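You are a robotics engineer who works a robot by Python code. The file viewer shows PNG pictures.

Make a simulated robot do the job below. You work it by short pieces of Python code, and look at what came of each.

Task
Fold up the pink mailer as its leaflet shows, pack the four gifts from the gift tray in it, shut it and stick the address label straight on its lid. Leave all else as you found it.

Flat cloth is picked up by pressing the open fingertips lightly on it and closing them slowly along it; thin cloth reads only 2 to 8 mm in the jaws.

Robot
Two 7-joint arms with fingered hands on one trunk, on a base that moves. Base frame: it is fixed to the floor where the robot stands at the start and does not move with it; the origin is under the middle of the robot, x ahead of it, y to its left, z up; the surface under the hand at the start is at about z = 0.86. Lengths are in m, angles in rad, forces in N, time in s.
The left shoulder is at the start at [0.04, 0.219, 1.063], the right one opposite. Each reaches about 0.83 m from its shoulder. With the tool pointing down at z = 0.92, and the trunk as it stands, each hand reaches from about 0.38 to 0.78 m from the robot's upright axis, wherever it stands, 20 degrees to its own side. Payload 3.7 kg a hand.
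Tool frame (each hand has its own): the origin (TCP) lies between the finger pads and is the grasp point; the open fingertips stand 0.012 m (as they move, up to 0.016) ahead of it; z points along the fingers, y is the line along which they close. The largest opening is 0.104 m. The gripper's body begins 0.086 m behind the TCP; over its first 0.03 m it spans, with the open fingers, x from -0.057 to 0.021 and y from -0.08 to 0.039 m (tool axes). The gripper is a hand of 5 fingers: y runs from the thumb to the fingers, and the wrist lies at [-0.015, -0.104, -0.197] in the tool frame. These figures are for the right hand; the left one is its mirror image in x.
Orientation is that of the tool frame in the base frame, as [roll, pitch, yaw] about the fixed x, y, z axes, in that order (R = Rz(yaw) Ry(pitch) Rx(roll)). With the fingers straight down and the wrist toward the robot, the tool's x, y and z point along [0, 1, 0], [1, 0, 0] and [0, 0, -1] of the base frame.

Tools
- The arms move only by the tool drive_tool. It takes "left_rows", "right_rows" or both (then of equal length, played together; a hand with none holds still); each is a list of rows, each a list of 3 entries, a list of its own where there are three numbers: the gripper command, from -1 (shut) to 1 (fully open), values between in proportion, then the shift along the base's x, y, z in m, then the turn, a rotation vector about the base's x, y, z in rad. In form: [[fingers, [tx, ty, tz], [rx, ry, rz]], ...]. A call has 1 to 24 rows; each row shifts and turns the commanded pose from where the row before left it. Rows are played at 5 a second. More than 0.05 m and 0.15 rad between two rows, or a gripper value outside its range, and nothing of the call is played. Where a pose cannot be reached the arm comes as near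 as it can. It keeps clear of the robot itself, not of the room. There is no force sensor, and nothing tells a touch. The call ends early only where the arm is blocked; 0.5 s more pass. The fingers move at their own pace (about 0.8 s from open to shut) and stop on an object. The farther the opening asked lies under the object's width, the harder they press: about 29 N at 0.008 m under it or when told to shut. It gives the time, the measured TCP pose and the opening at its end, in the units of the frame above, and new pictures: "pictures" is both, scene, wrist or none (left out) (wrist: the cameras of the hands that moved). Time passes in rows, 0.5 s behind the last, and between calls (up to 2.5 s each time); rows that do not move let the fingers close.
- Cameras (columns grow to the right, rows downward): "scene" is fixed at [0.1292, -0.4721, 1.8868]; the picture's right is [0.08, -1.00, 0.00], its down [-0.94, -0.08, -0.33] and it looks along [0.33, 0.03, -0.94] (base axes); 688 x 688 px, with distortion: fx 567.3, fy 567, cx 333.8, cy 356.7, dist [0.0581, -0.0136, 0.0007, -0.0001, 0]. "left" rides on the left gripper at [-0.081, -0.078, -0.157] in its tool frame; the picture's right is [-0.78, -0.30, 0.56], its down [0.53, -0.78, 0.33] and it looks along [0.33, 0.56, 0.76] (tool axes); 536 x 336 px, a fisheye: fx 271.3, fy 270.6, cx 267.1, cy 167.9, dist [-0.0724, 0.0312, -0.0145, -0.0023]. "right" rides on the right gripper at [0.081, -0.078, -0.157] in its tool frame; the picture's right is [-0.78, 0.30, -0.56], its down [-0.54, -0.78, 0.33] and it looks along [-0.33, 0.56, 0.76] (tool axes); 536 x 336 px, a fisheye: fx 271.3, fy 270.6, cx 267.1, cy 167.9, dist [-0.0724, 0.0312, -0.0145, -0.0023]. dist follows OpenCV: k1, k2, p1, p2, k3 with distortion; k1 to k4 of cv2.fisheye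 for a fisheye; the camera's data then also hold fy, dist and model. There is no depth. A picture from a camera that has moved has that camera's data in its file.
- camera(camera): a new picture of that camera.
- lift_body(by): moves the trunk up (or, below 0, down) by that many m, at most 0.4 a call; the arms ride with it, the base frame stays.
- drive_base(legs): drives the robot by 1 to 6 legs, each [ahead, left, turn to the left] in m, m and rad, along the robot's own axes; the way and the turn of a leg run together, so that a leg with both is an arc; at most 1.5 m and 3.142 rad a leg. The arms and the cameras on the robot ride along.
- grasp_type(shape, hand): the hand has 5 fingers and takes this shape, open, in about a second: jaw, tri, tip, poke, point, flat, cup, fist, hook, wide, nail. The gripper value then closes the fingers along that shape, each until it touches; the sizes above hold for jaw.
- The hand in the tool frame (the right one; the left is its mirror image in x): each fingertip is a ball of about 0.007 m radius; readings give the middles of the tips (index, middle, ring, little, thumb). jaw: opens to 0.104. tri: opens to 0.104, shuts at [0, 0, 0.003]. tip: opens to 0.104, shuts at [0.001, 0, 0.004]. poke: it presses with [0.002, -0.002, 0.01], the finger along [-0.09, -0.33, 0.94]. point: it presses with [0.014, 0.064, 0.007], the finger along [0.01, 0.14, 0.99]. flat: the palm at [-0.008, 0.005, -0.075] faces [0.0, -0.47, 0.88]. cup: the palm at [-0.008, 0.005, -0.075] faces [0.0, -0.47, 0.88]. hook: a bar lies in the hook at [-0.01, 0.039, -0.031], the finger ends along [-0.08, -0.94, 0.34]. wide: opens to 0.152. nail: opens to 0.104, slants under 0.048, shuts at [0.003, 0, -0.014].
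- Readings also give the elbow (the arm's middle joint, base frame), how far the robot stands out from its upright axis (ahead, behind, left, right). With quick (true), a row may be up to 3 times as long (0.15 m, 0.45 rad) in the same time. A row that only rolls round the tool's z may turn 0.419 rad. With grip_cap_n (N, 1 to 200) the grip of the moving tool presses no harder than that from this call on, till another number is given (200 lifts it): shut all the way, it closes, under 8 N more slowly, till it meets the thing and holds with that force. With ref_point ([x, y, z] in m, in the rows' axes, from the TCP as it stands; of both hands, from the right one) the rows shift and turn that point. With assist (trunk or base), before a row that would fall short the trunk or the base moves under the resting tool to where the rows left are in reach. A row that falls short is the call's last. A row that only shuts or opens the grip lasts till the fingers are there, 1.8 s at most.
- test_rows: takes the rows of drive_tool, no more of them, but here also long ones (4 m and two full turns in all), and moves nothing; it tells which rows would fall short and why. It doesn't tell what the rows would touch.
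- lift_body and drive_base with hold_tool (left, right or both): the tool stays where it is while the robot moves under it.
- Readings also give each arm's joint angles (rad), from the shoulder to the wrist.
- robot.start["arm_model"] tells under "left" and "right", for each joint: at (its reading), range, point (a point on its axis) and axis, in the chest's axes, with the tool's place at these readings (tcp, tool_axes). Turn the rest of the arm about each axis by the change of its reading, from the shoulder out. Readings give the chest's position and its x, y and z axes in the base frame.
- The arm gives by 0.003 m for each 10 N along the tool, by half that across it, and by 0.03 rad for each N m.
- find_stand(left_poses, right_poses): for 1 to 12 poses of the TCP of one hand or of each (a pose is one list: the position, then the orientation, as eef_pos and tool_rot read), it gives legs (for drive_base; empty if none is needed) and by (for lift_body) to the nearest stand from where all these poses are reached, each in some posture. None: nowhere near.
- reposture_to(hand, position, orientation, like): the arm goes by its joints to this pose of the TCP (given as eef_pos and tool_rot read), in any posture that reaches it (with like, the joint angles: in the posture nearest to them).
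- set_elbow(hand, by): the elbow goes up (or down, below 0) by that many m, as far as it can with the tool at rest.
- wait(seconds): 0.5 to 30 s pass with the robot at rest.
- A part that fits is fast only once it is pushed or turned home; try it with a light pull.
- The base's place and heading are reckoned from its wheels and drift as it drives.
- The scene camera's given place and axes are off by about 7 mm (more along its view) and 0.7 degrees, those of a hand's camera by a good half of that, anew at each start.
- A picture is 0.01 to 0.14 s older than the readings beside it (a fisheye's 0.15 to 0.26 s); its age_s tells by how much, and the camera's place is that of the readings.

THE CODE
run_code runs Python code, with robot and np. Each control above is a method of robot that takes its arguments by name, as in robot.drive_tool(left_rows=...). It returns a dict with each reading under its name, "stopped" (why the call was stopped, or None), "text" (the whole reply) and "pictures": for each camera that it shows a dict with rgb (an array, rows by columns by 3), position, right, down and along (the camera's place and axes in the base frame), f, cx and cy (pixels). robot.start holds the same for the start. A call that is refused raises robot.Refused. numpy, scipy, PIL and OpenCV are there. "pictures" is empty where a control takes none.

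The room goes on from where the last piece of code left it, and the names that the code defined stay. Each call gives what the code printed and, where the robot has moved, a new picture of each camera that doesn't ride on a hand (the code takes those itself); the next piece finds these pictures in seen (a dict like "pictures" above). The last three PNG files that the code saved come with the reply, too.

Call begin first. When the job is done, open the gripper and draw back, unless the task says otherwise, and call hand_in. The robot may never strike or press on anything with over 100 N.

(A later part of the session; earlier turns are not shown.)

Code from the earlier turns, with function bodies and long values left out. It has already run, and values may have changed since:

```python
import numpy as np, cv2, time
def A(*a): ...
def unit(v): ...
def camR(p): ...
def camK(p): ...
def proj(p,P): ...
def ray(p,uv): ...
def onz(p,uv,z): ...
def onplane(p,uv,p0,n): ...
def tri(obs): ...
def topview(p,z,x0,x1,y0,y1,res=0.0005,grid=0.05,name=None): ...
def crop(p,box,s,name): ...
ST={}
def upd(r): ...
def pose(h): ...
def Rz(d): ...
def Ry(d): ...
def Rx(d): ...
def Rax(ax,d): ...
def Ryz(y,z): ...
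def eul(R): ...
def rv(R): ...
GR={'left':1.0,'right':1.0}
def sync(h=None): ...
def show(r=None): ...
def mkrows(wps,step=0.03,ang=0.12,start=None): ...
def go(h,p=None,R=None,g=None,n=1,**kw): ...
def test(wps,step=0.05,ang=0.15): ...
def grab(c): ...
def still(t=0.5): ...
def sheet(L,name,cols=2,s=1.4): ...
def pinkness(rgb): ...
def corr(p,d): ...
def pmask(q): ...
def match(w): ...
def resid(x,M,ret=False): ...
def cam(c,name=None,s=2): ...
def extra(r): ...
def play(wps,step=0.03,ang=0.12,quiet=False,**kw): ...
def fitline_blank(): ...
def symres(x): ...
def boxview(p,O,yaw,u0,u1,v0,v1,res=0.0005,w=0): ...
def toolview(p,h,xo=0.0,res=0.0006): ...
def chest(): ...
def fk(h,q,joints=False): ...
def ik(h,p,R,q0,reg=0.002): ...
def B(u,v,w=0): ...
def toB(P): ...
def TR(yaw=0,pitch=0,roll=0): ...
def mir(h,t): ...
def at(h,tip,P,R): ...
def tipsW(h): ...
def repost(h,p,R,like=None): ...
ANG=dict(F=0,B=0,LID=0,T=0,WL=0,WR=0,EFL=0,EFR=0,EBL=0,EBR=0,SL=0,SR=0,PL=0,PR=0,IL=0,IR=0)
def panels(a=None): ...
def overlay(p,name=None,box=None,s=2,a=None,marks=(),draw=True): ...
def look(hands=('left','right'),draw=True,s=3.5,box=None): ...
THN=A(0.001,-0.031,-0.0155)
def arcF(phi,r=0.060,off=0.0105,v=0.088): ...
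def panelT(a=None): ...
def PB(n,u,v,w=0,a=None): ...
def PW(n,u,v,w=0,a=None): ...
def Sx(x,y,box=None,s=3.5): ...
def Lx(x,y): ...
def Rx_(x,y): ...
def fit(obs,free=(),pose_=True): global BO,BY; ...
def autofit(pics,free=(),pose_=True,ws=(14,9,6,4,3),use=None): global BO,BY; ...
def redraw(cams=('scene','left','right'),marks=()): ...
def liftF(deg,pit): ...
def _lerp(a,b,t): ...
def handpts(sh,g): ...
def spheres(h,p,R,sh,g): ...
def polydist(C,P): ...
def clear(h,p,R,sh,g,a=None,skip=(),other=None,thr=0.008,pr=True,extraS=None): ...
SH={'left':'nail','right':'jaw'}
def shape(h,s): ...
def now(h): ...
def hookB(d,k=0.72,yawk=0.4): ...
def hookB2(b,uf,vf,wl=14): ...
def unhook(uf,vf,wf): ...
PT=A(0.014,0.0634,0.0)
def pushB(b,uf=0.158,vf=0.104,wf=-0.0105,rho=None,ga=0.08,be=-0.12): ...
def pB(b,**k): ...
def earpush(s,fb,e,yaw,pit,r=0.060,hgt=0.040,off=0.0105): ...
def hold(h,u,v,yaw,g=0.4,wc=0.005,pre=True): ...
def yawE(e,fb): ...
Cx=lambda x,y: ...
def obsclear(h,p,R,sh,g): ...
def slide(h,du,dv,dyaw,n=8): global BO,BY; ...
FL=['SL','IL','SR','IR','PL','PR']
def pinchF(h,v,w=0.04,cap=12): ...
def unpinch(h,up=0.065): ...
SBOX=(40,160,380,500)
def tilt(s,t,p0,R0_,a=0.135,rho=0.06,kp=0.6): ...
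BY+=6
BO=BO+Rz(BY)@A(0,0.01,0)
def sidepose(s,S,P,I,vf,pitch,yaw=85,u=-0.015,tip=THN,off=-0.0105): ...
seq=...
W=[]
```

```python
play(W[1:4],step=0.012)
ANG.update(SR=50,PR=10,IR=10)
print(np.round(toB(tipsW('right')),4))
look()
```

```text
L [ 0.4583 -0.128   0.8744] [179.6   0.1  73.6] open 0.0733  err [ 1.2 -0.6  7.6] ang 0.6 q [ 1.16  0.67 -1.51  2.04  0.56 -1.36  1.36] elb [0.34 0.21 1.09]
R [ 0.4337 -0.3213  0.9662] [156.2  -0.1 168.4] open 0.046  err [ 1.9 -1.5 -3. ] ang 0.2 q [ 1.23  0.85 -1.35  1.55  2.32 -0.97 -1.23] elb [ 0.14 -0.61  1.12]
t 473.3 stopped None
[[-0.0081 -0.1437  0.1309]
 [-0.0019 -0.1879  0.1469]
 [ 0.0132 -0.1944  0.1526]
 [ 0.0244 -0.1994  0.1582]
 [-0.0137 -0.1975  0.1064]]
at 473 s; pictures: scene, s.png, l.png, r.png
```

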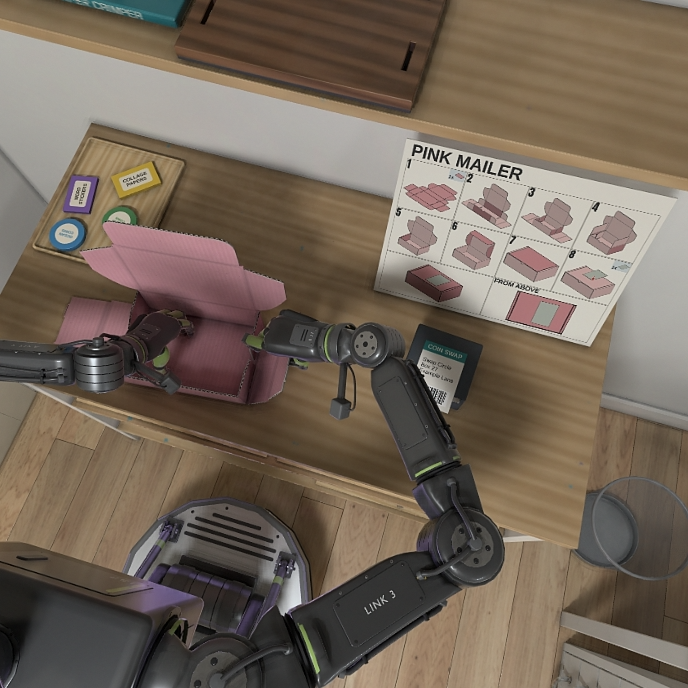

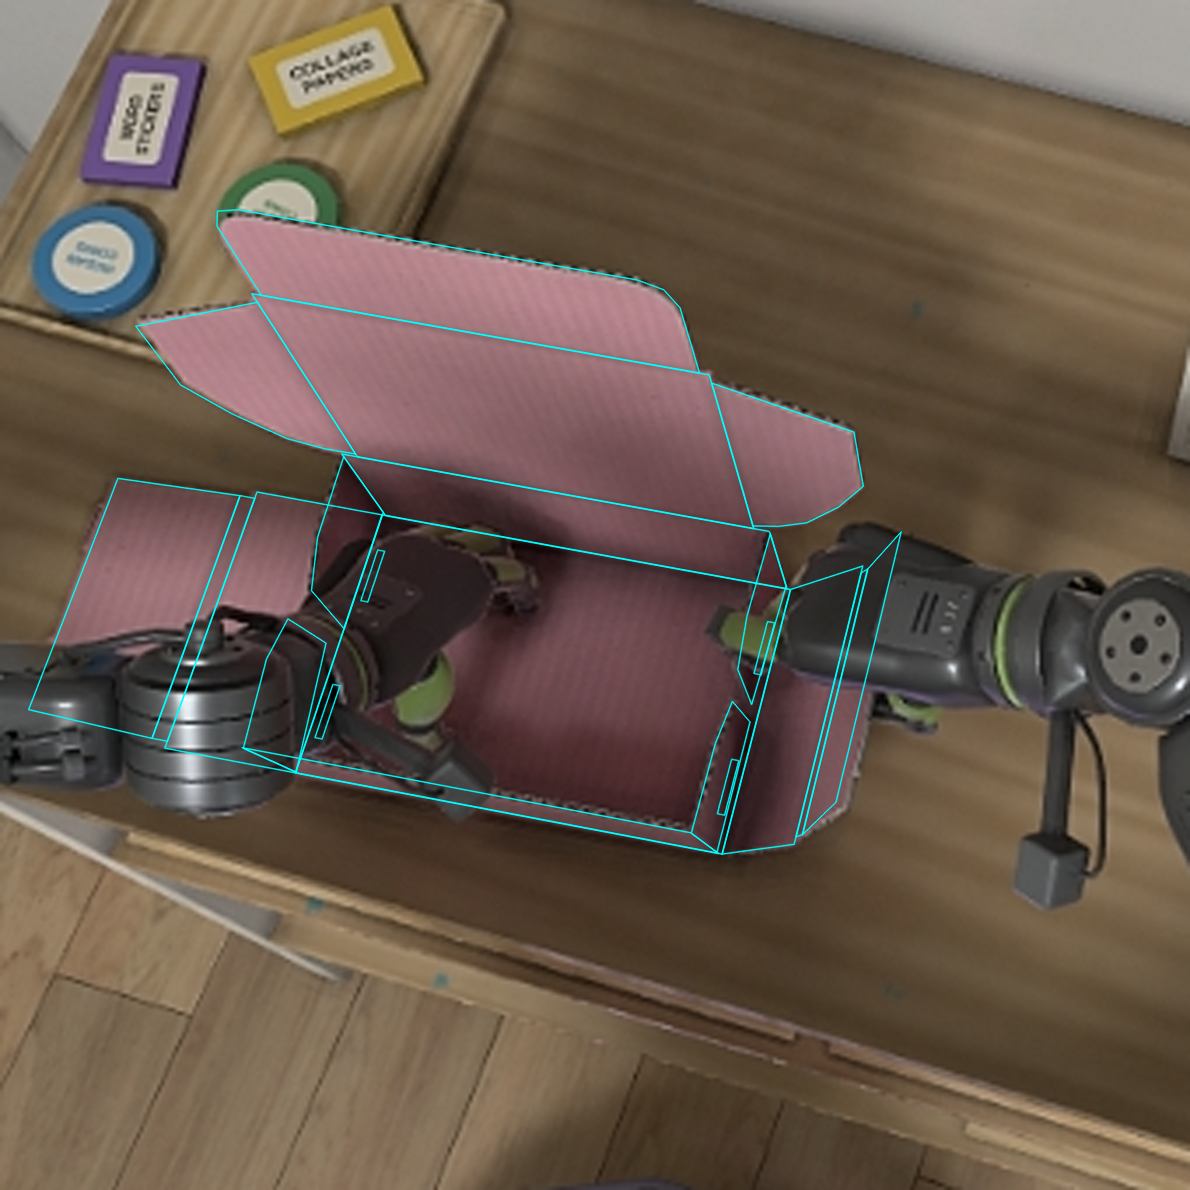

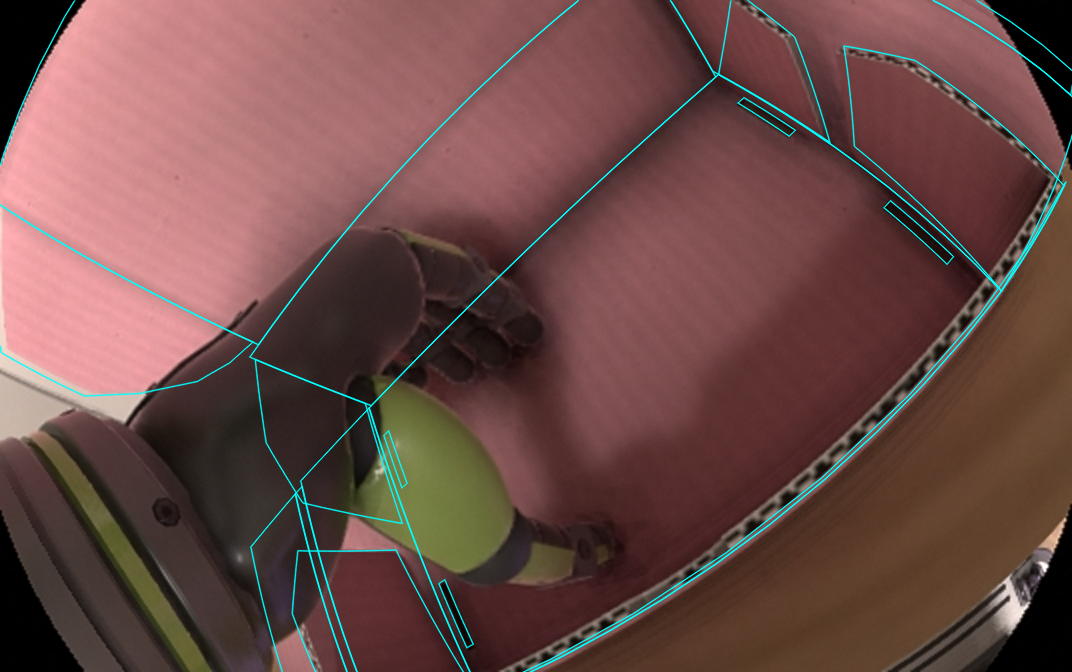

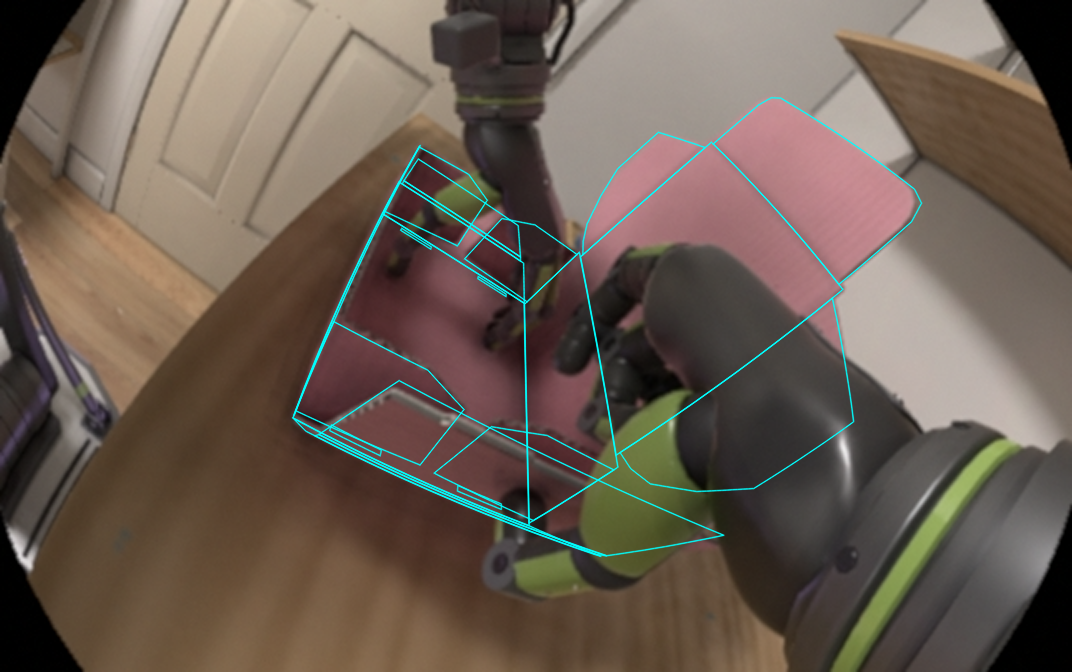

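```python
play(W[4:6],step=0.012)
ANG.update(SR=88,PR=13,IR=13)
print(np.round(toB(tipsW('right')),4))
look()
```

```text
L [ 0.4587 -0.1276  0.8743] [179.4   0.   73.9] open 0.0718  err [ 1.6 -0.2  7.5] ang 0.6 q [ 1.17  0.67 -1.53  2.04  0.56 -1.36  1.37] elb [0.34 0.21 1.09]
R [ 0.4435 -0.2324  0.9882] [160.1   0.2 168.6] open 0.046  err [ 1.7 -1.2 -0.4] ang 0.2 q [ 1.39  0.67 -1.49  1.62  2.18 -0.81 -0.96] elb [ 0.2  -0.58  1.15]
t 475.6 stopped None
[[-0.0083 -0.0526  0.1515]
 [-0.002  -0.0956  0.1704]
 [ 0.0131 -0.1016  0.1765]
 [ 0.0244 -0.1062  0.1824]
 [-0.0133 -0.1083  0.1302]]
at 476 s; pictures: scene, s.png, l.png, r.png
```

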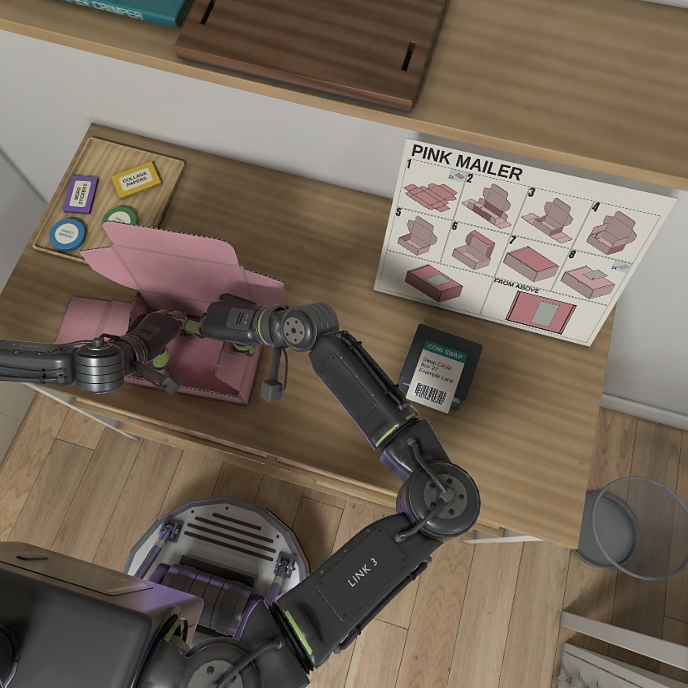

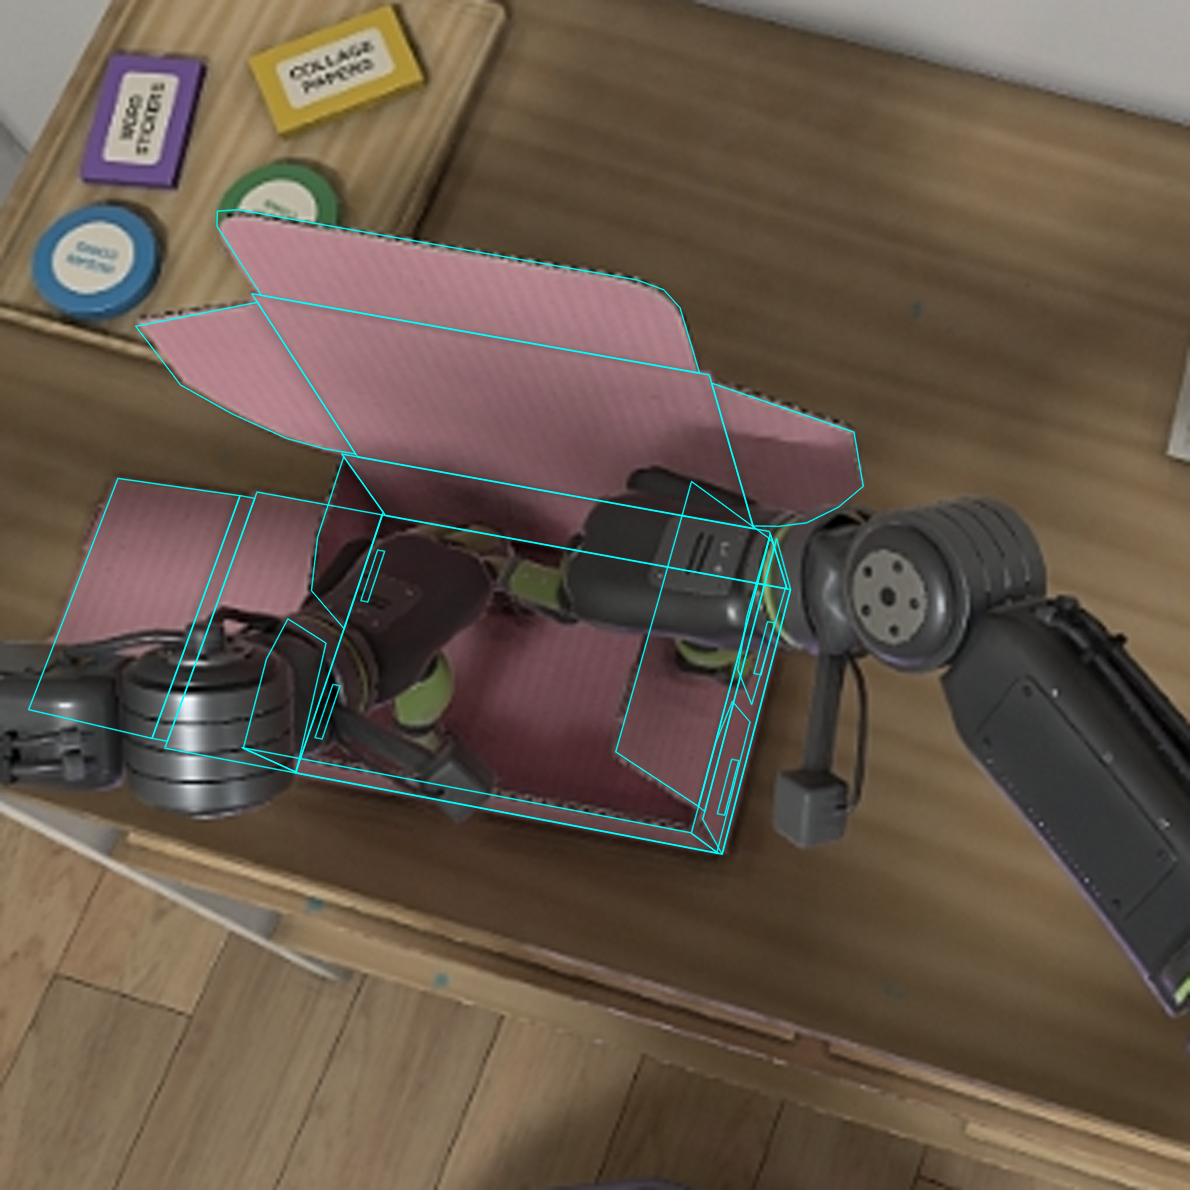

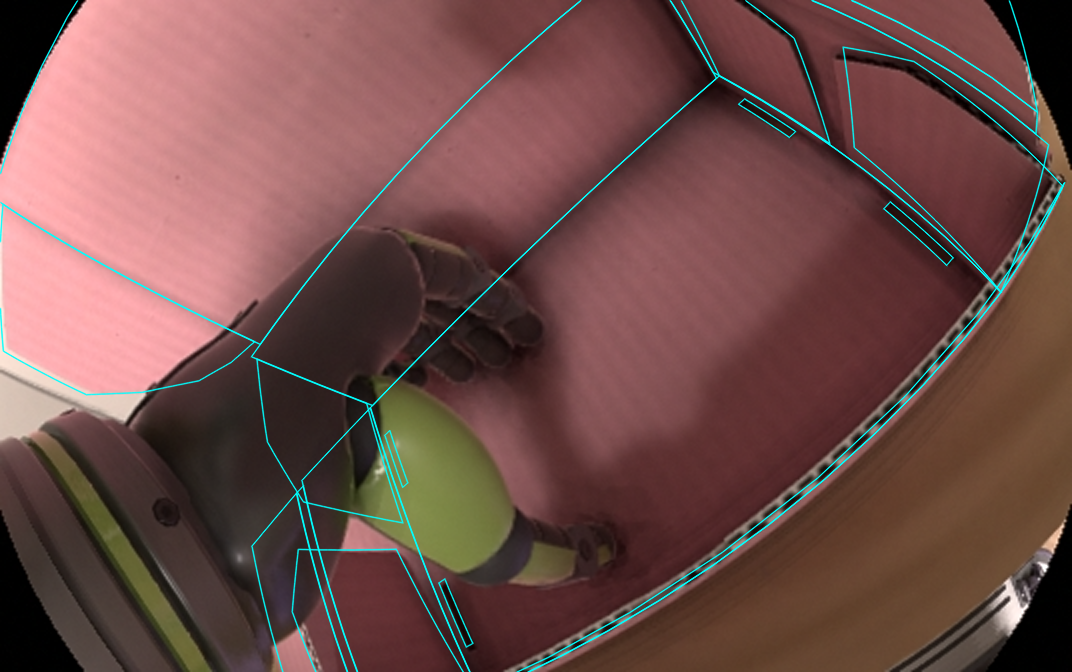

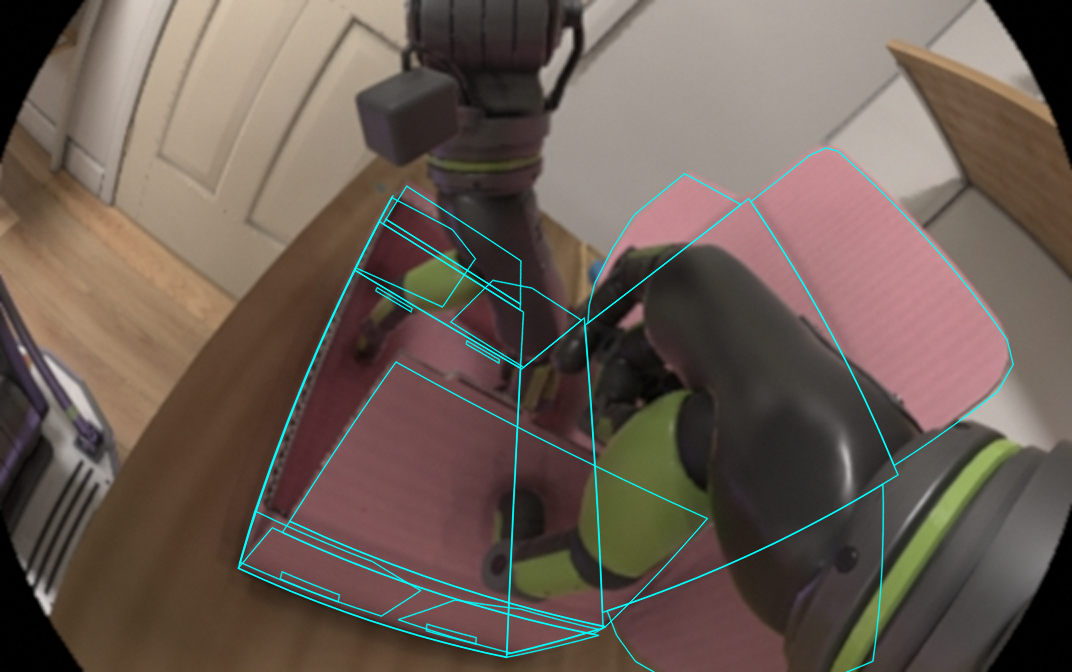

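```python
def thn(g): return A(0.001,-(0.0074+0.026*(g+1))-0.0007,-0.0155)
seq=[(90,22,22,.25,20,-0.12),(90,31,31,.25,20,-0.2),(90,39,39,.25,20,-0.6),(90,46,46,.25,13,-0.85),(90,52,52,.25,5,-0.85),(90,57,57,.25,0,-0.85)]
W=[]
for S,P,I,vf,pt,g in seq:
    p,R,a,C=sidepose(-1,S,P,I,vf,pt,yaw=90,u=-0.012,tip=thn(g))
    print((S,P,I),np.round(C,4),end=' '); clear('right',p,R,'nail',g,a,other=now('left'),thr=0.015)
    W.append({'right':(p,R,g)})
r=test(W)
```

```text
(90, 22, 22) [-0.012  -0.0873  0.1245]    [(0.7, 't3', 'IR'), (10.4, 'm2', 'IR'), (10.9, 'm3', 'IR'), (12.5, 't2', 'IR')]
(90, 31, 31) [-0.012  -0.074   0.1133]    [(0.9, 't3', 'IR'), (7.1, 't2', 'IR')]
(90, 39, 39) [-0.012  -0.0655  0.1004]    [(1.1, 't3', 'IR'), (1.8, 't2', 'IR'), (12.4, 'i3', 'IR')]
(90, 46, 46) [-0.012  -0.0611  0.0877]    [(-0.6, 't2', 'IR'), (-0.1, 't3', 'IR'), (6.4, 'i3', 'IR')]
(90, 52, 52) [-0.012  -0.0598  0.0763]    [(-2.0, 't2', 'IR'), (-1.5, 't3', 'IR'), (7.9, 'i3', 'IR'), (12.5, 'i1', 'otherhand'), (13.0, 'i2', 'otherhand')]
(90, 57, 57) [-0.012  -0.0605  0.0668]    [(-3.7, 't2', 'IR'), (-3.2, 't3', 'IR'), (9.7, 'i3', 'IR'), (13.7, 'i1', 'otherhand'), (14.2, 'i2', 'otherhand'), (14.7, 'm1', 'otherhand')]
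every row is in reach
right fingertips at the last pose, as now bent (base frame): [[0.448, -0.177, 0.924], [0.454, -0.212, 0.957], [0.47, -0.217, 0.965], [0.481, -0.219, 0.971], [0.441, -0.238, 0.926]]
at 476 s; pictures: scene
```

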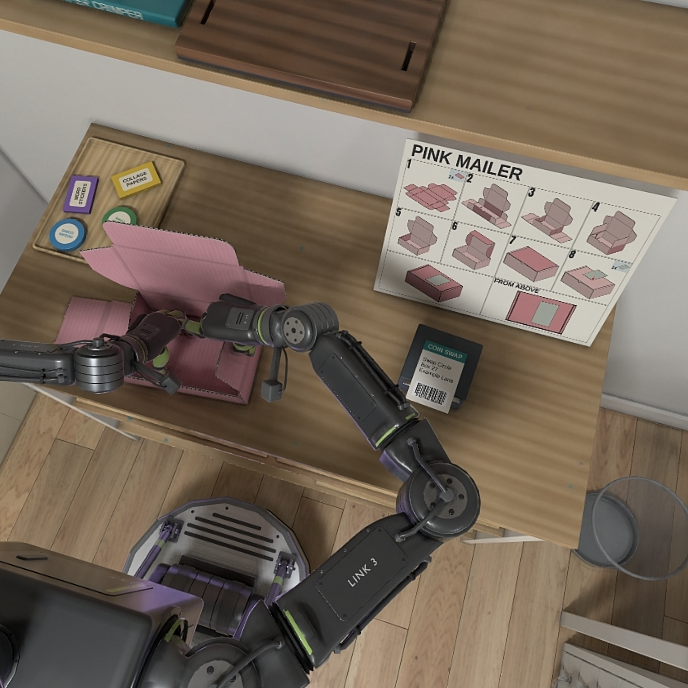

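```python
play(W[0:3],step=0.006)
ANG.update(SR=90,PR=39,IR=39)
print(np.round(toB(tipsW('right')),4))
look()
```

```text
L [ 0.4594 -0.1266  0.874 ] [179.7   0.2  74. ] open 0.0733  err [2.3 0.8 7.2] ang 0.3 q [ 1.17  0.67 -1.52  2.03  0.57 -1.36  1.36] elb [0.34 0.21 1.09]
R [ 0.4469 -0.2012  0.9529] [160.1  -0.1 173.5] open 0.0115  err [ 1.6 -0.8 -0.1] ang 0.1 q [ 1.31  0.56 -1.48  1.52  2.17 -0.84 -1.04] elb [ 0.21 -0.56  1.12]
t 478.2 stopped None
[[-0.0134 -0.0413  0.1108]
 [ 0.0002 -0.0655  0.1403]
 [ 0.0149 -0.072   0.1464]
 [ 0.0266 -0.074   0.1522]
 [-0.0121 -0.0569  0.1069]]
at 479 s; pictures: scene, s.png, l.png, r.png
```

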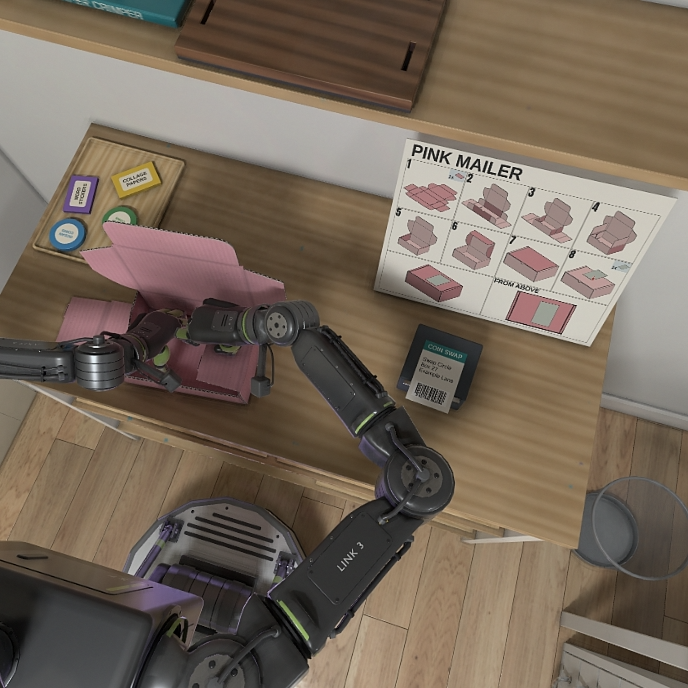

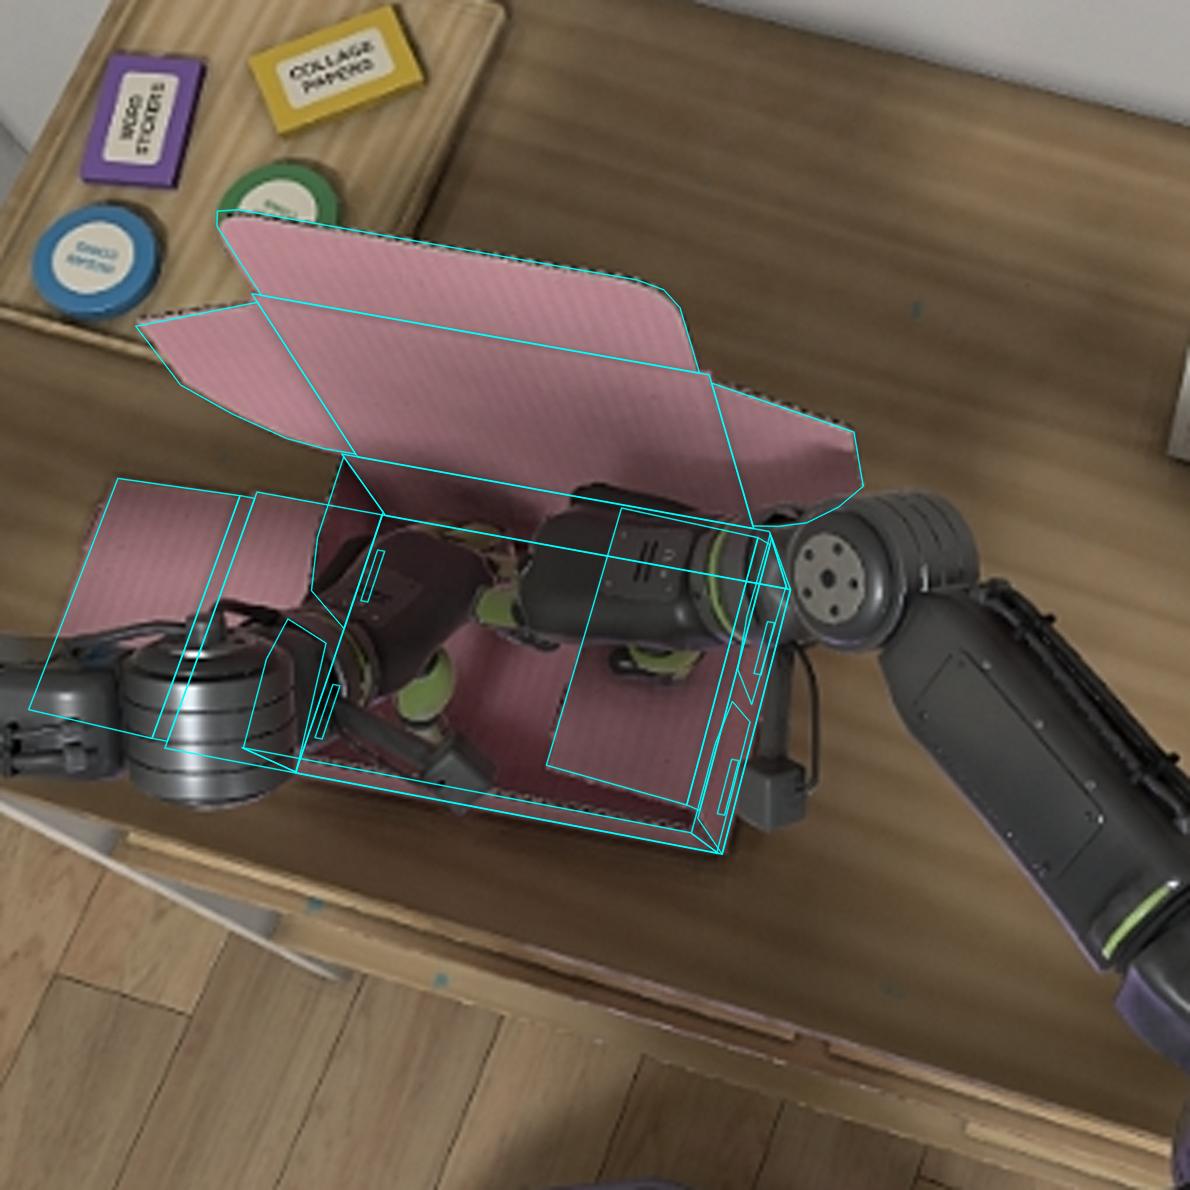

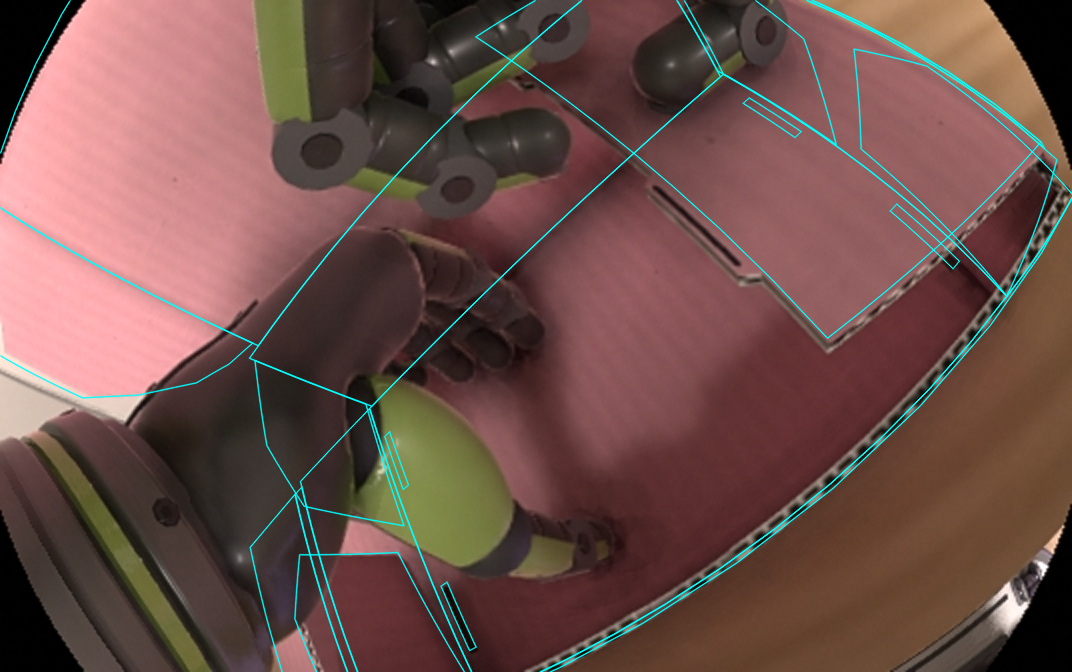

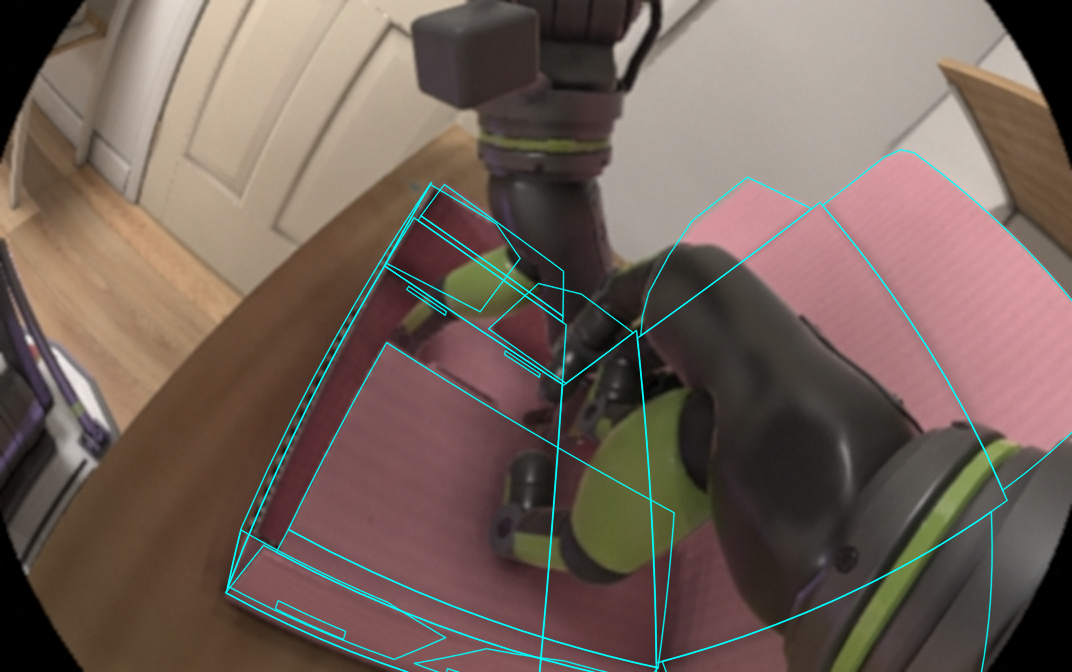

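```python
play(W[3:5],step=0.005); still(0.5)
ANG.update(SR=90,PR=52,IR=52)
print(np.round(toB(tipsW('right')),4),ST['right_opening'],np.array(ST['right_fingertips']))
look()
```

```text
L [ 0.4593 -0.1262  0.8737] [179.9   0.2  74. ] open 0.0719  err [2.2 1.2 6.9] ang 0.3 q [ 1.17  0.67 -1.52  2.03  0.56 -1.35  1.36] elb [0.34 0.21 1.09]
R [ 0.4479 -0.2039  0.9224] [175.3  -0.1 173.4] open 0.0078  err [ 3.   0.2 -0.3] ang 0.4 q [ 1.44  0.46 -1.65  1.49  1.99 -0.87 -0.84] elb [ 0.24 -0.53  1.16]
t 480.5 stopped None
[[-0.0109 -0.0373  0.0764]
 [ 0.0005 -0.0557  0.1075]
 [ 0.0164 -0.0601  0.116 ]
 [ 0.0277 -0.0611  0.1219]
 [-0.0109 -0.0614  0.0733]] 0.0095 [[ 0.0026  0.0114 -0.0147]
 [-0.0088 -0.0043 -0.0473]
 [-0.0247 -0.0079 -0.0561]
 [-0.036  -0.0084 -0.0621]
 [ 0.0026 -0.0128 -0.0136]]
at 481 s; pictures: scene, s.png, l.png, r.png
```

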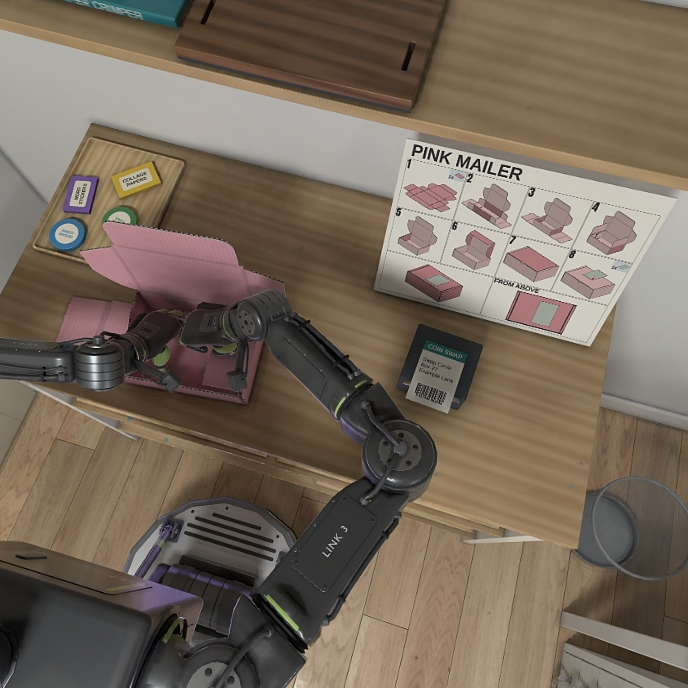

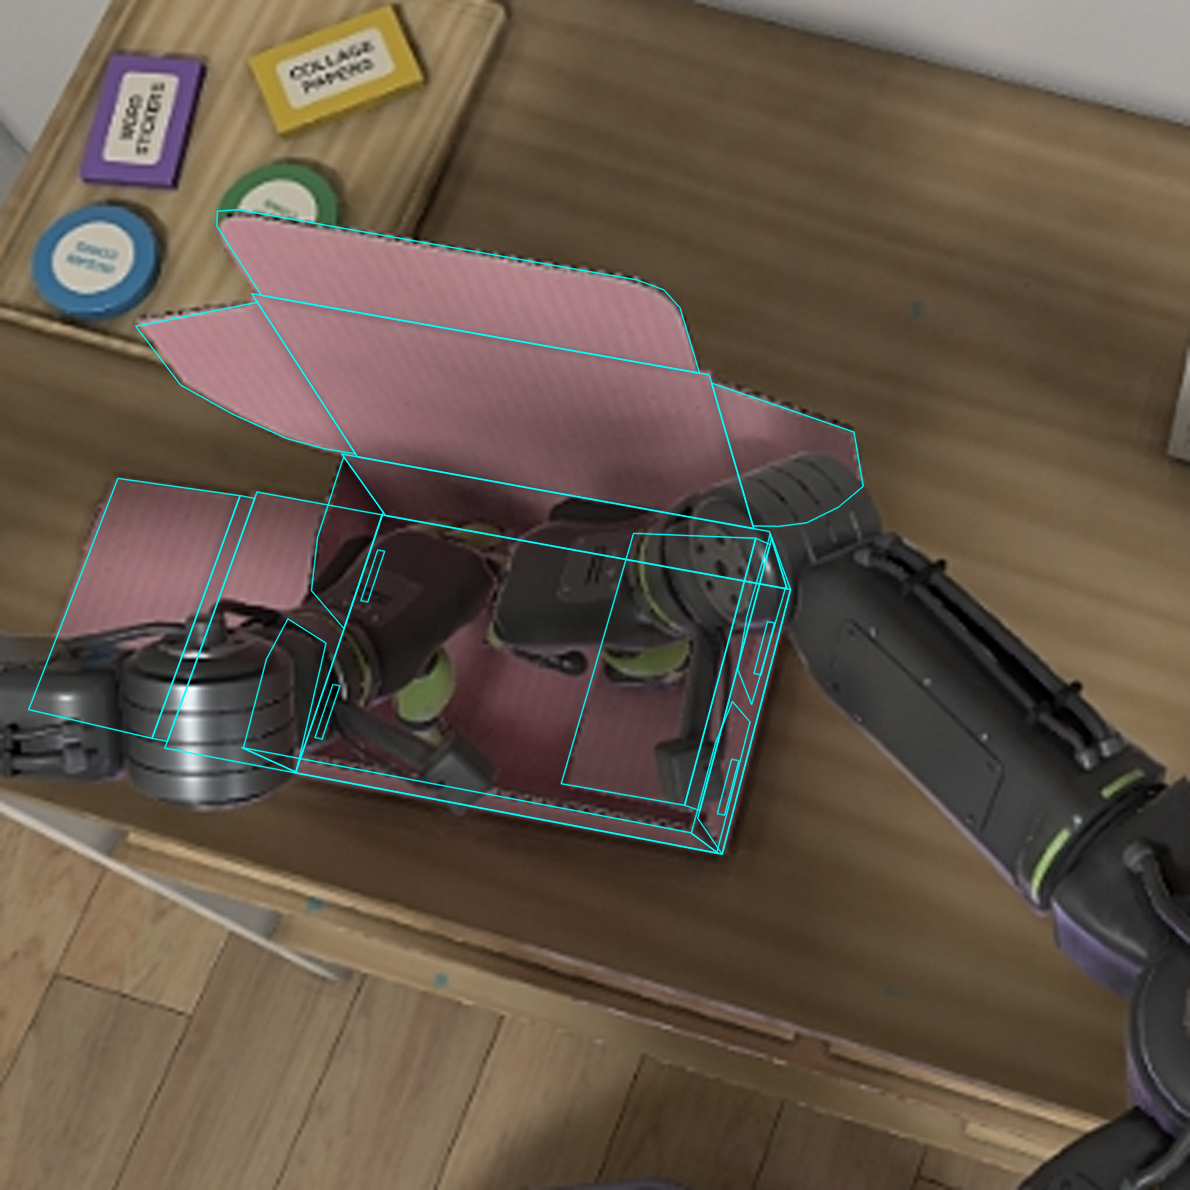

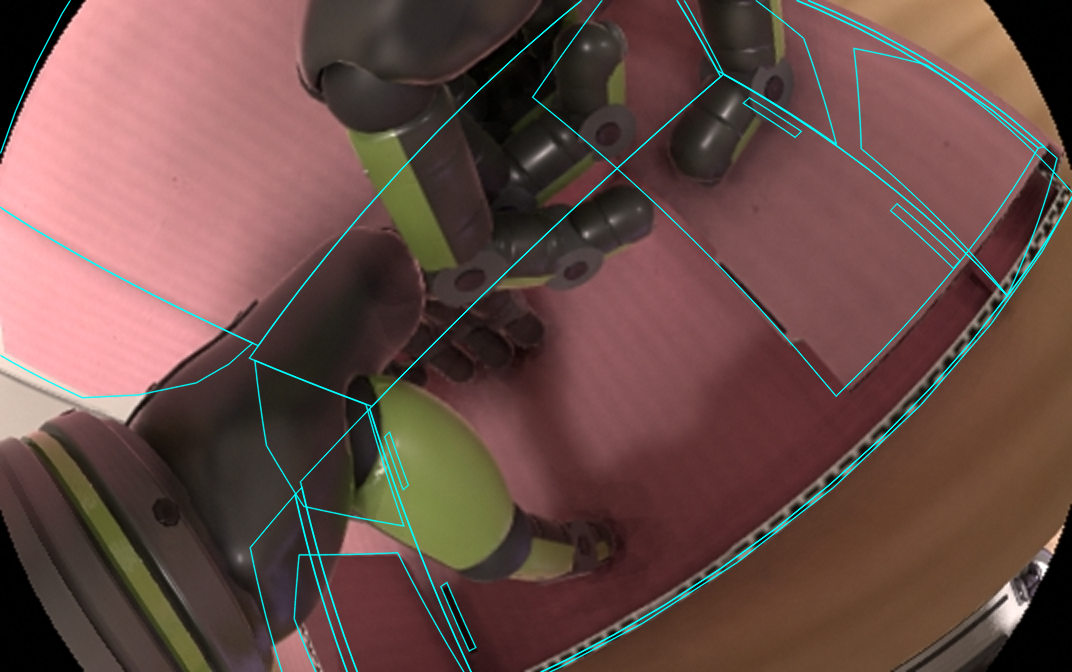

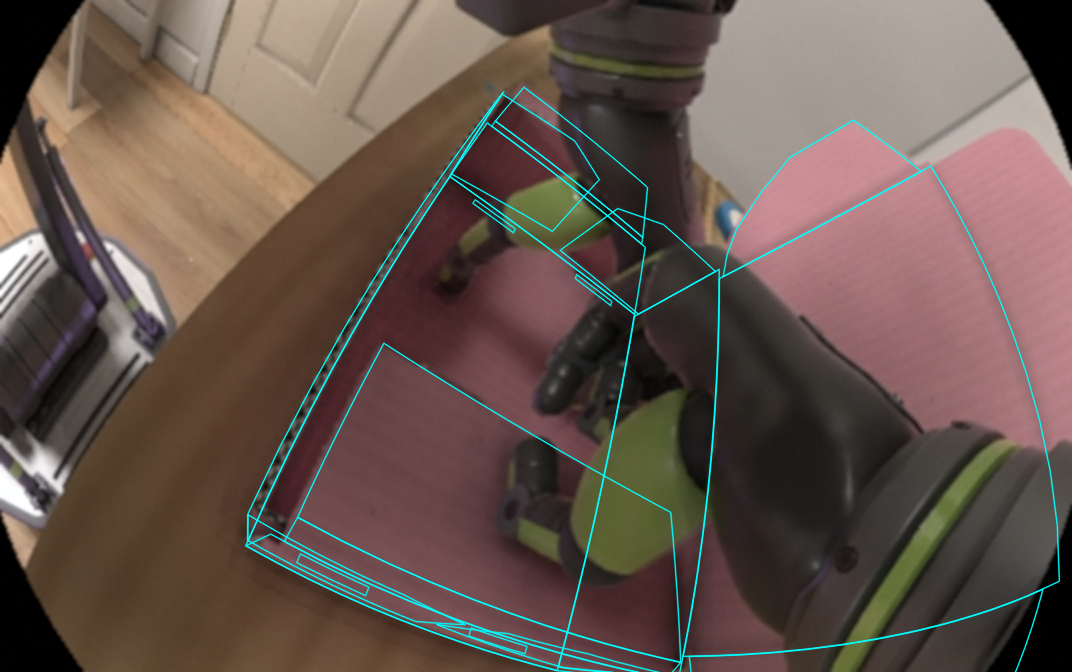

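```python
play(W[5:6],step=0.005); still(0.5)
ANG.update(SR=88,PR=58,IR=58)
overlay(cam('left'),'l0.png',None,2)
g=-0.85; W2=[]
for S,P,I,pt in [(85,50,50,5),(75,42,42,12),(65,35,35,20),(55,27,27,22),(48,20,20,24)]:
    p,R,a,C=sidepose(-1,S,P,I,.25,pt,yaw=88,u=-0.012,tip=thn(g))
    print((S,P,I),np.round(C,4),end=' '); clear('right',p,R,'nail',g,a,other=now('left'),thr=0.01)
    W2.append({'right':(p,R,g)})
play(W2,step=0.012)
ANG.update(SR=60,PR=30,IR=30)
overlay(cam('scene'),'s.png',SBOX,3.5); overlay(cam('right'),'r.png',None,2)
```

```text
L [ 0.4594 -0.1263  0.8737] [179.9   0.2  74. ] open 0.0718  err [2.3 1.1 6.9] ang 0.3 q [ 1.17  0.67 -1.52  2.03  0.56 -1.35  1.36] elb [0.34 0.21 1.09]
R [ 0.447  -0.2066  0.9125] [-179.8   -0.1  173.3] open 0.0088  err [ 2.4 -0.5  0.4] ang 0.3 q [ 1.47  0.42 -1.7   1.48  1.94 -0.89 -0.78] elb [ 0.25 -0.52  1.16]
t 482.3 stopped None
(85, 50, 50) [-0.012  -0.0672  0.0849]    [(1.1, 't2', 'IR'), (1.1, 't3', 'IR'), (4.5, 'i3', 'IR')]
(75, 42, 42) [-0.012  -0.0897  0.106 ]    [(-3.0, 'i3', 'IR'), (0.9, 't3', 'IR'), (7.5, 't2', 'IR')]
(65, 35, 35) [-0.012  -0.1191  0.1177]    [(-8.2, 'i3', 'IR'), (0.8, 't3', 'IR'), (6.3, 'm2', 'IR'), (8.6, 'm3', 'IR')]
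(55, 27, 27) [-0.012  -0.1546  0.1194]    [(-2.2, 'm2', 'IR'), (-0.9, 'i3', 'IR'), (-0.3, 'm3', 'IR'), (0.6, 't3', 'IR'), (4.9, 'r2', 'IR'), (7.9, 'r1', 'IR'), (9.9, 'r3', 'IR')]
(48, 20, 20) [-0.012  -0.1823  0.1122]    [(-8.1, 'm2', 'IR'), (-7.6, 'm3', 'IR'), (-1.0, 'r2', 'IR'), (0.7, 't3', 'IR'), (2.4, 'r3', 'IR'), (2.7, 'i3', 'IR'), (7.4, 'l2', 'IR')]
L [ 0.4594 -0.1266  0.8736] [179.9   0.1  74. ] open 0.0718  err [2.3 0.8 6.8] ang 0.2 q [ 1.17  0.67 -1.52  2.02  0.56 -1.35  1.36] elb [0.34 0.21 1.09]
R [ 0.4341 -0.3247  0.9618] [156.1  -0.2 171.5] open 0.0088  err [ 2.  -2.7 -2. ] ang 0.2 q [ 1.22  0.82 -1.34  1.49  2.34 -1.03 -1.3 ] elb [ 0.15 -0.61  1.12]
t 486.2 stopped None
at 486 s; pictures: scene, l0.png, s.png, r.png
```

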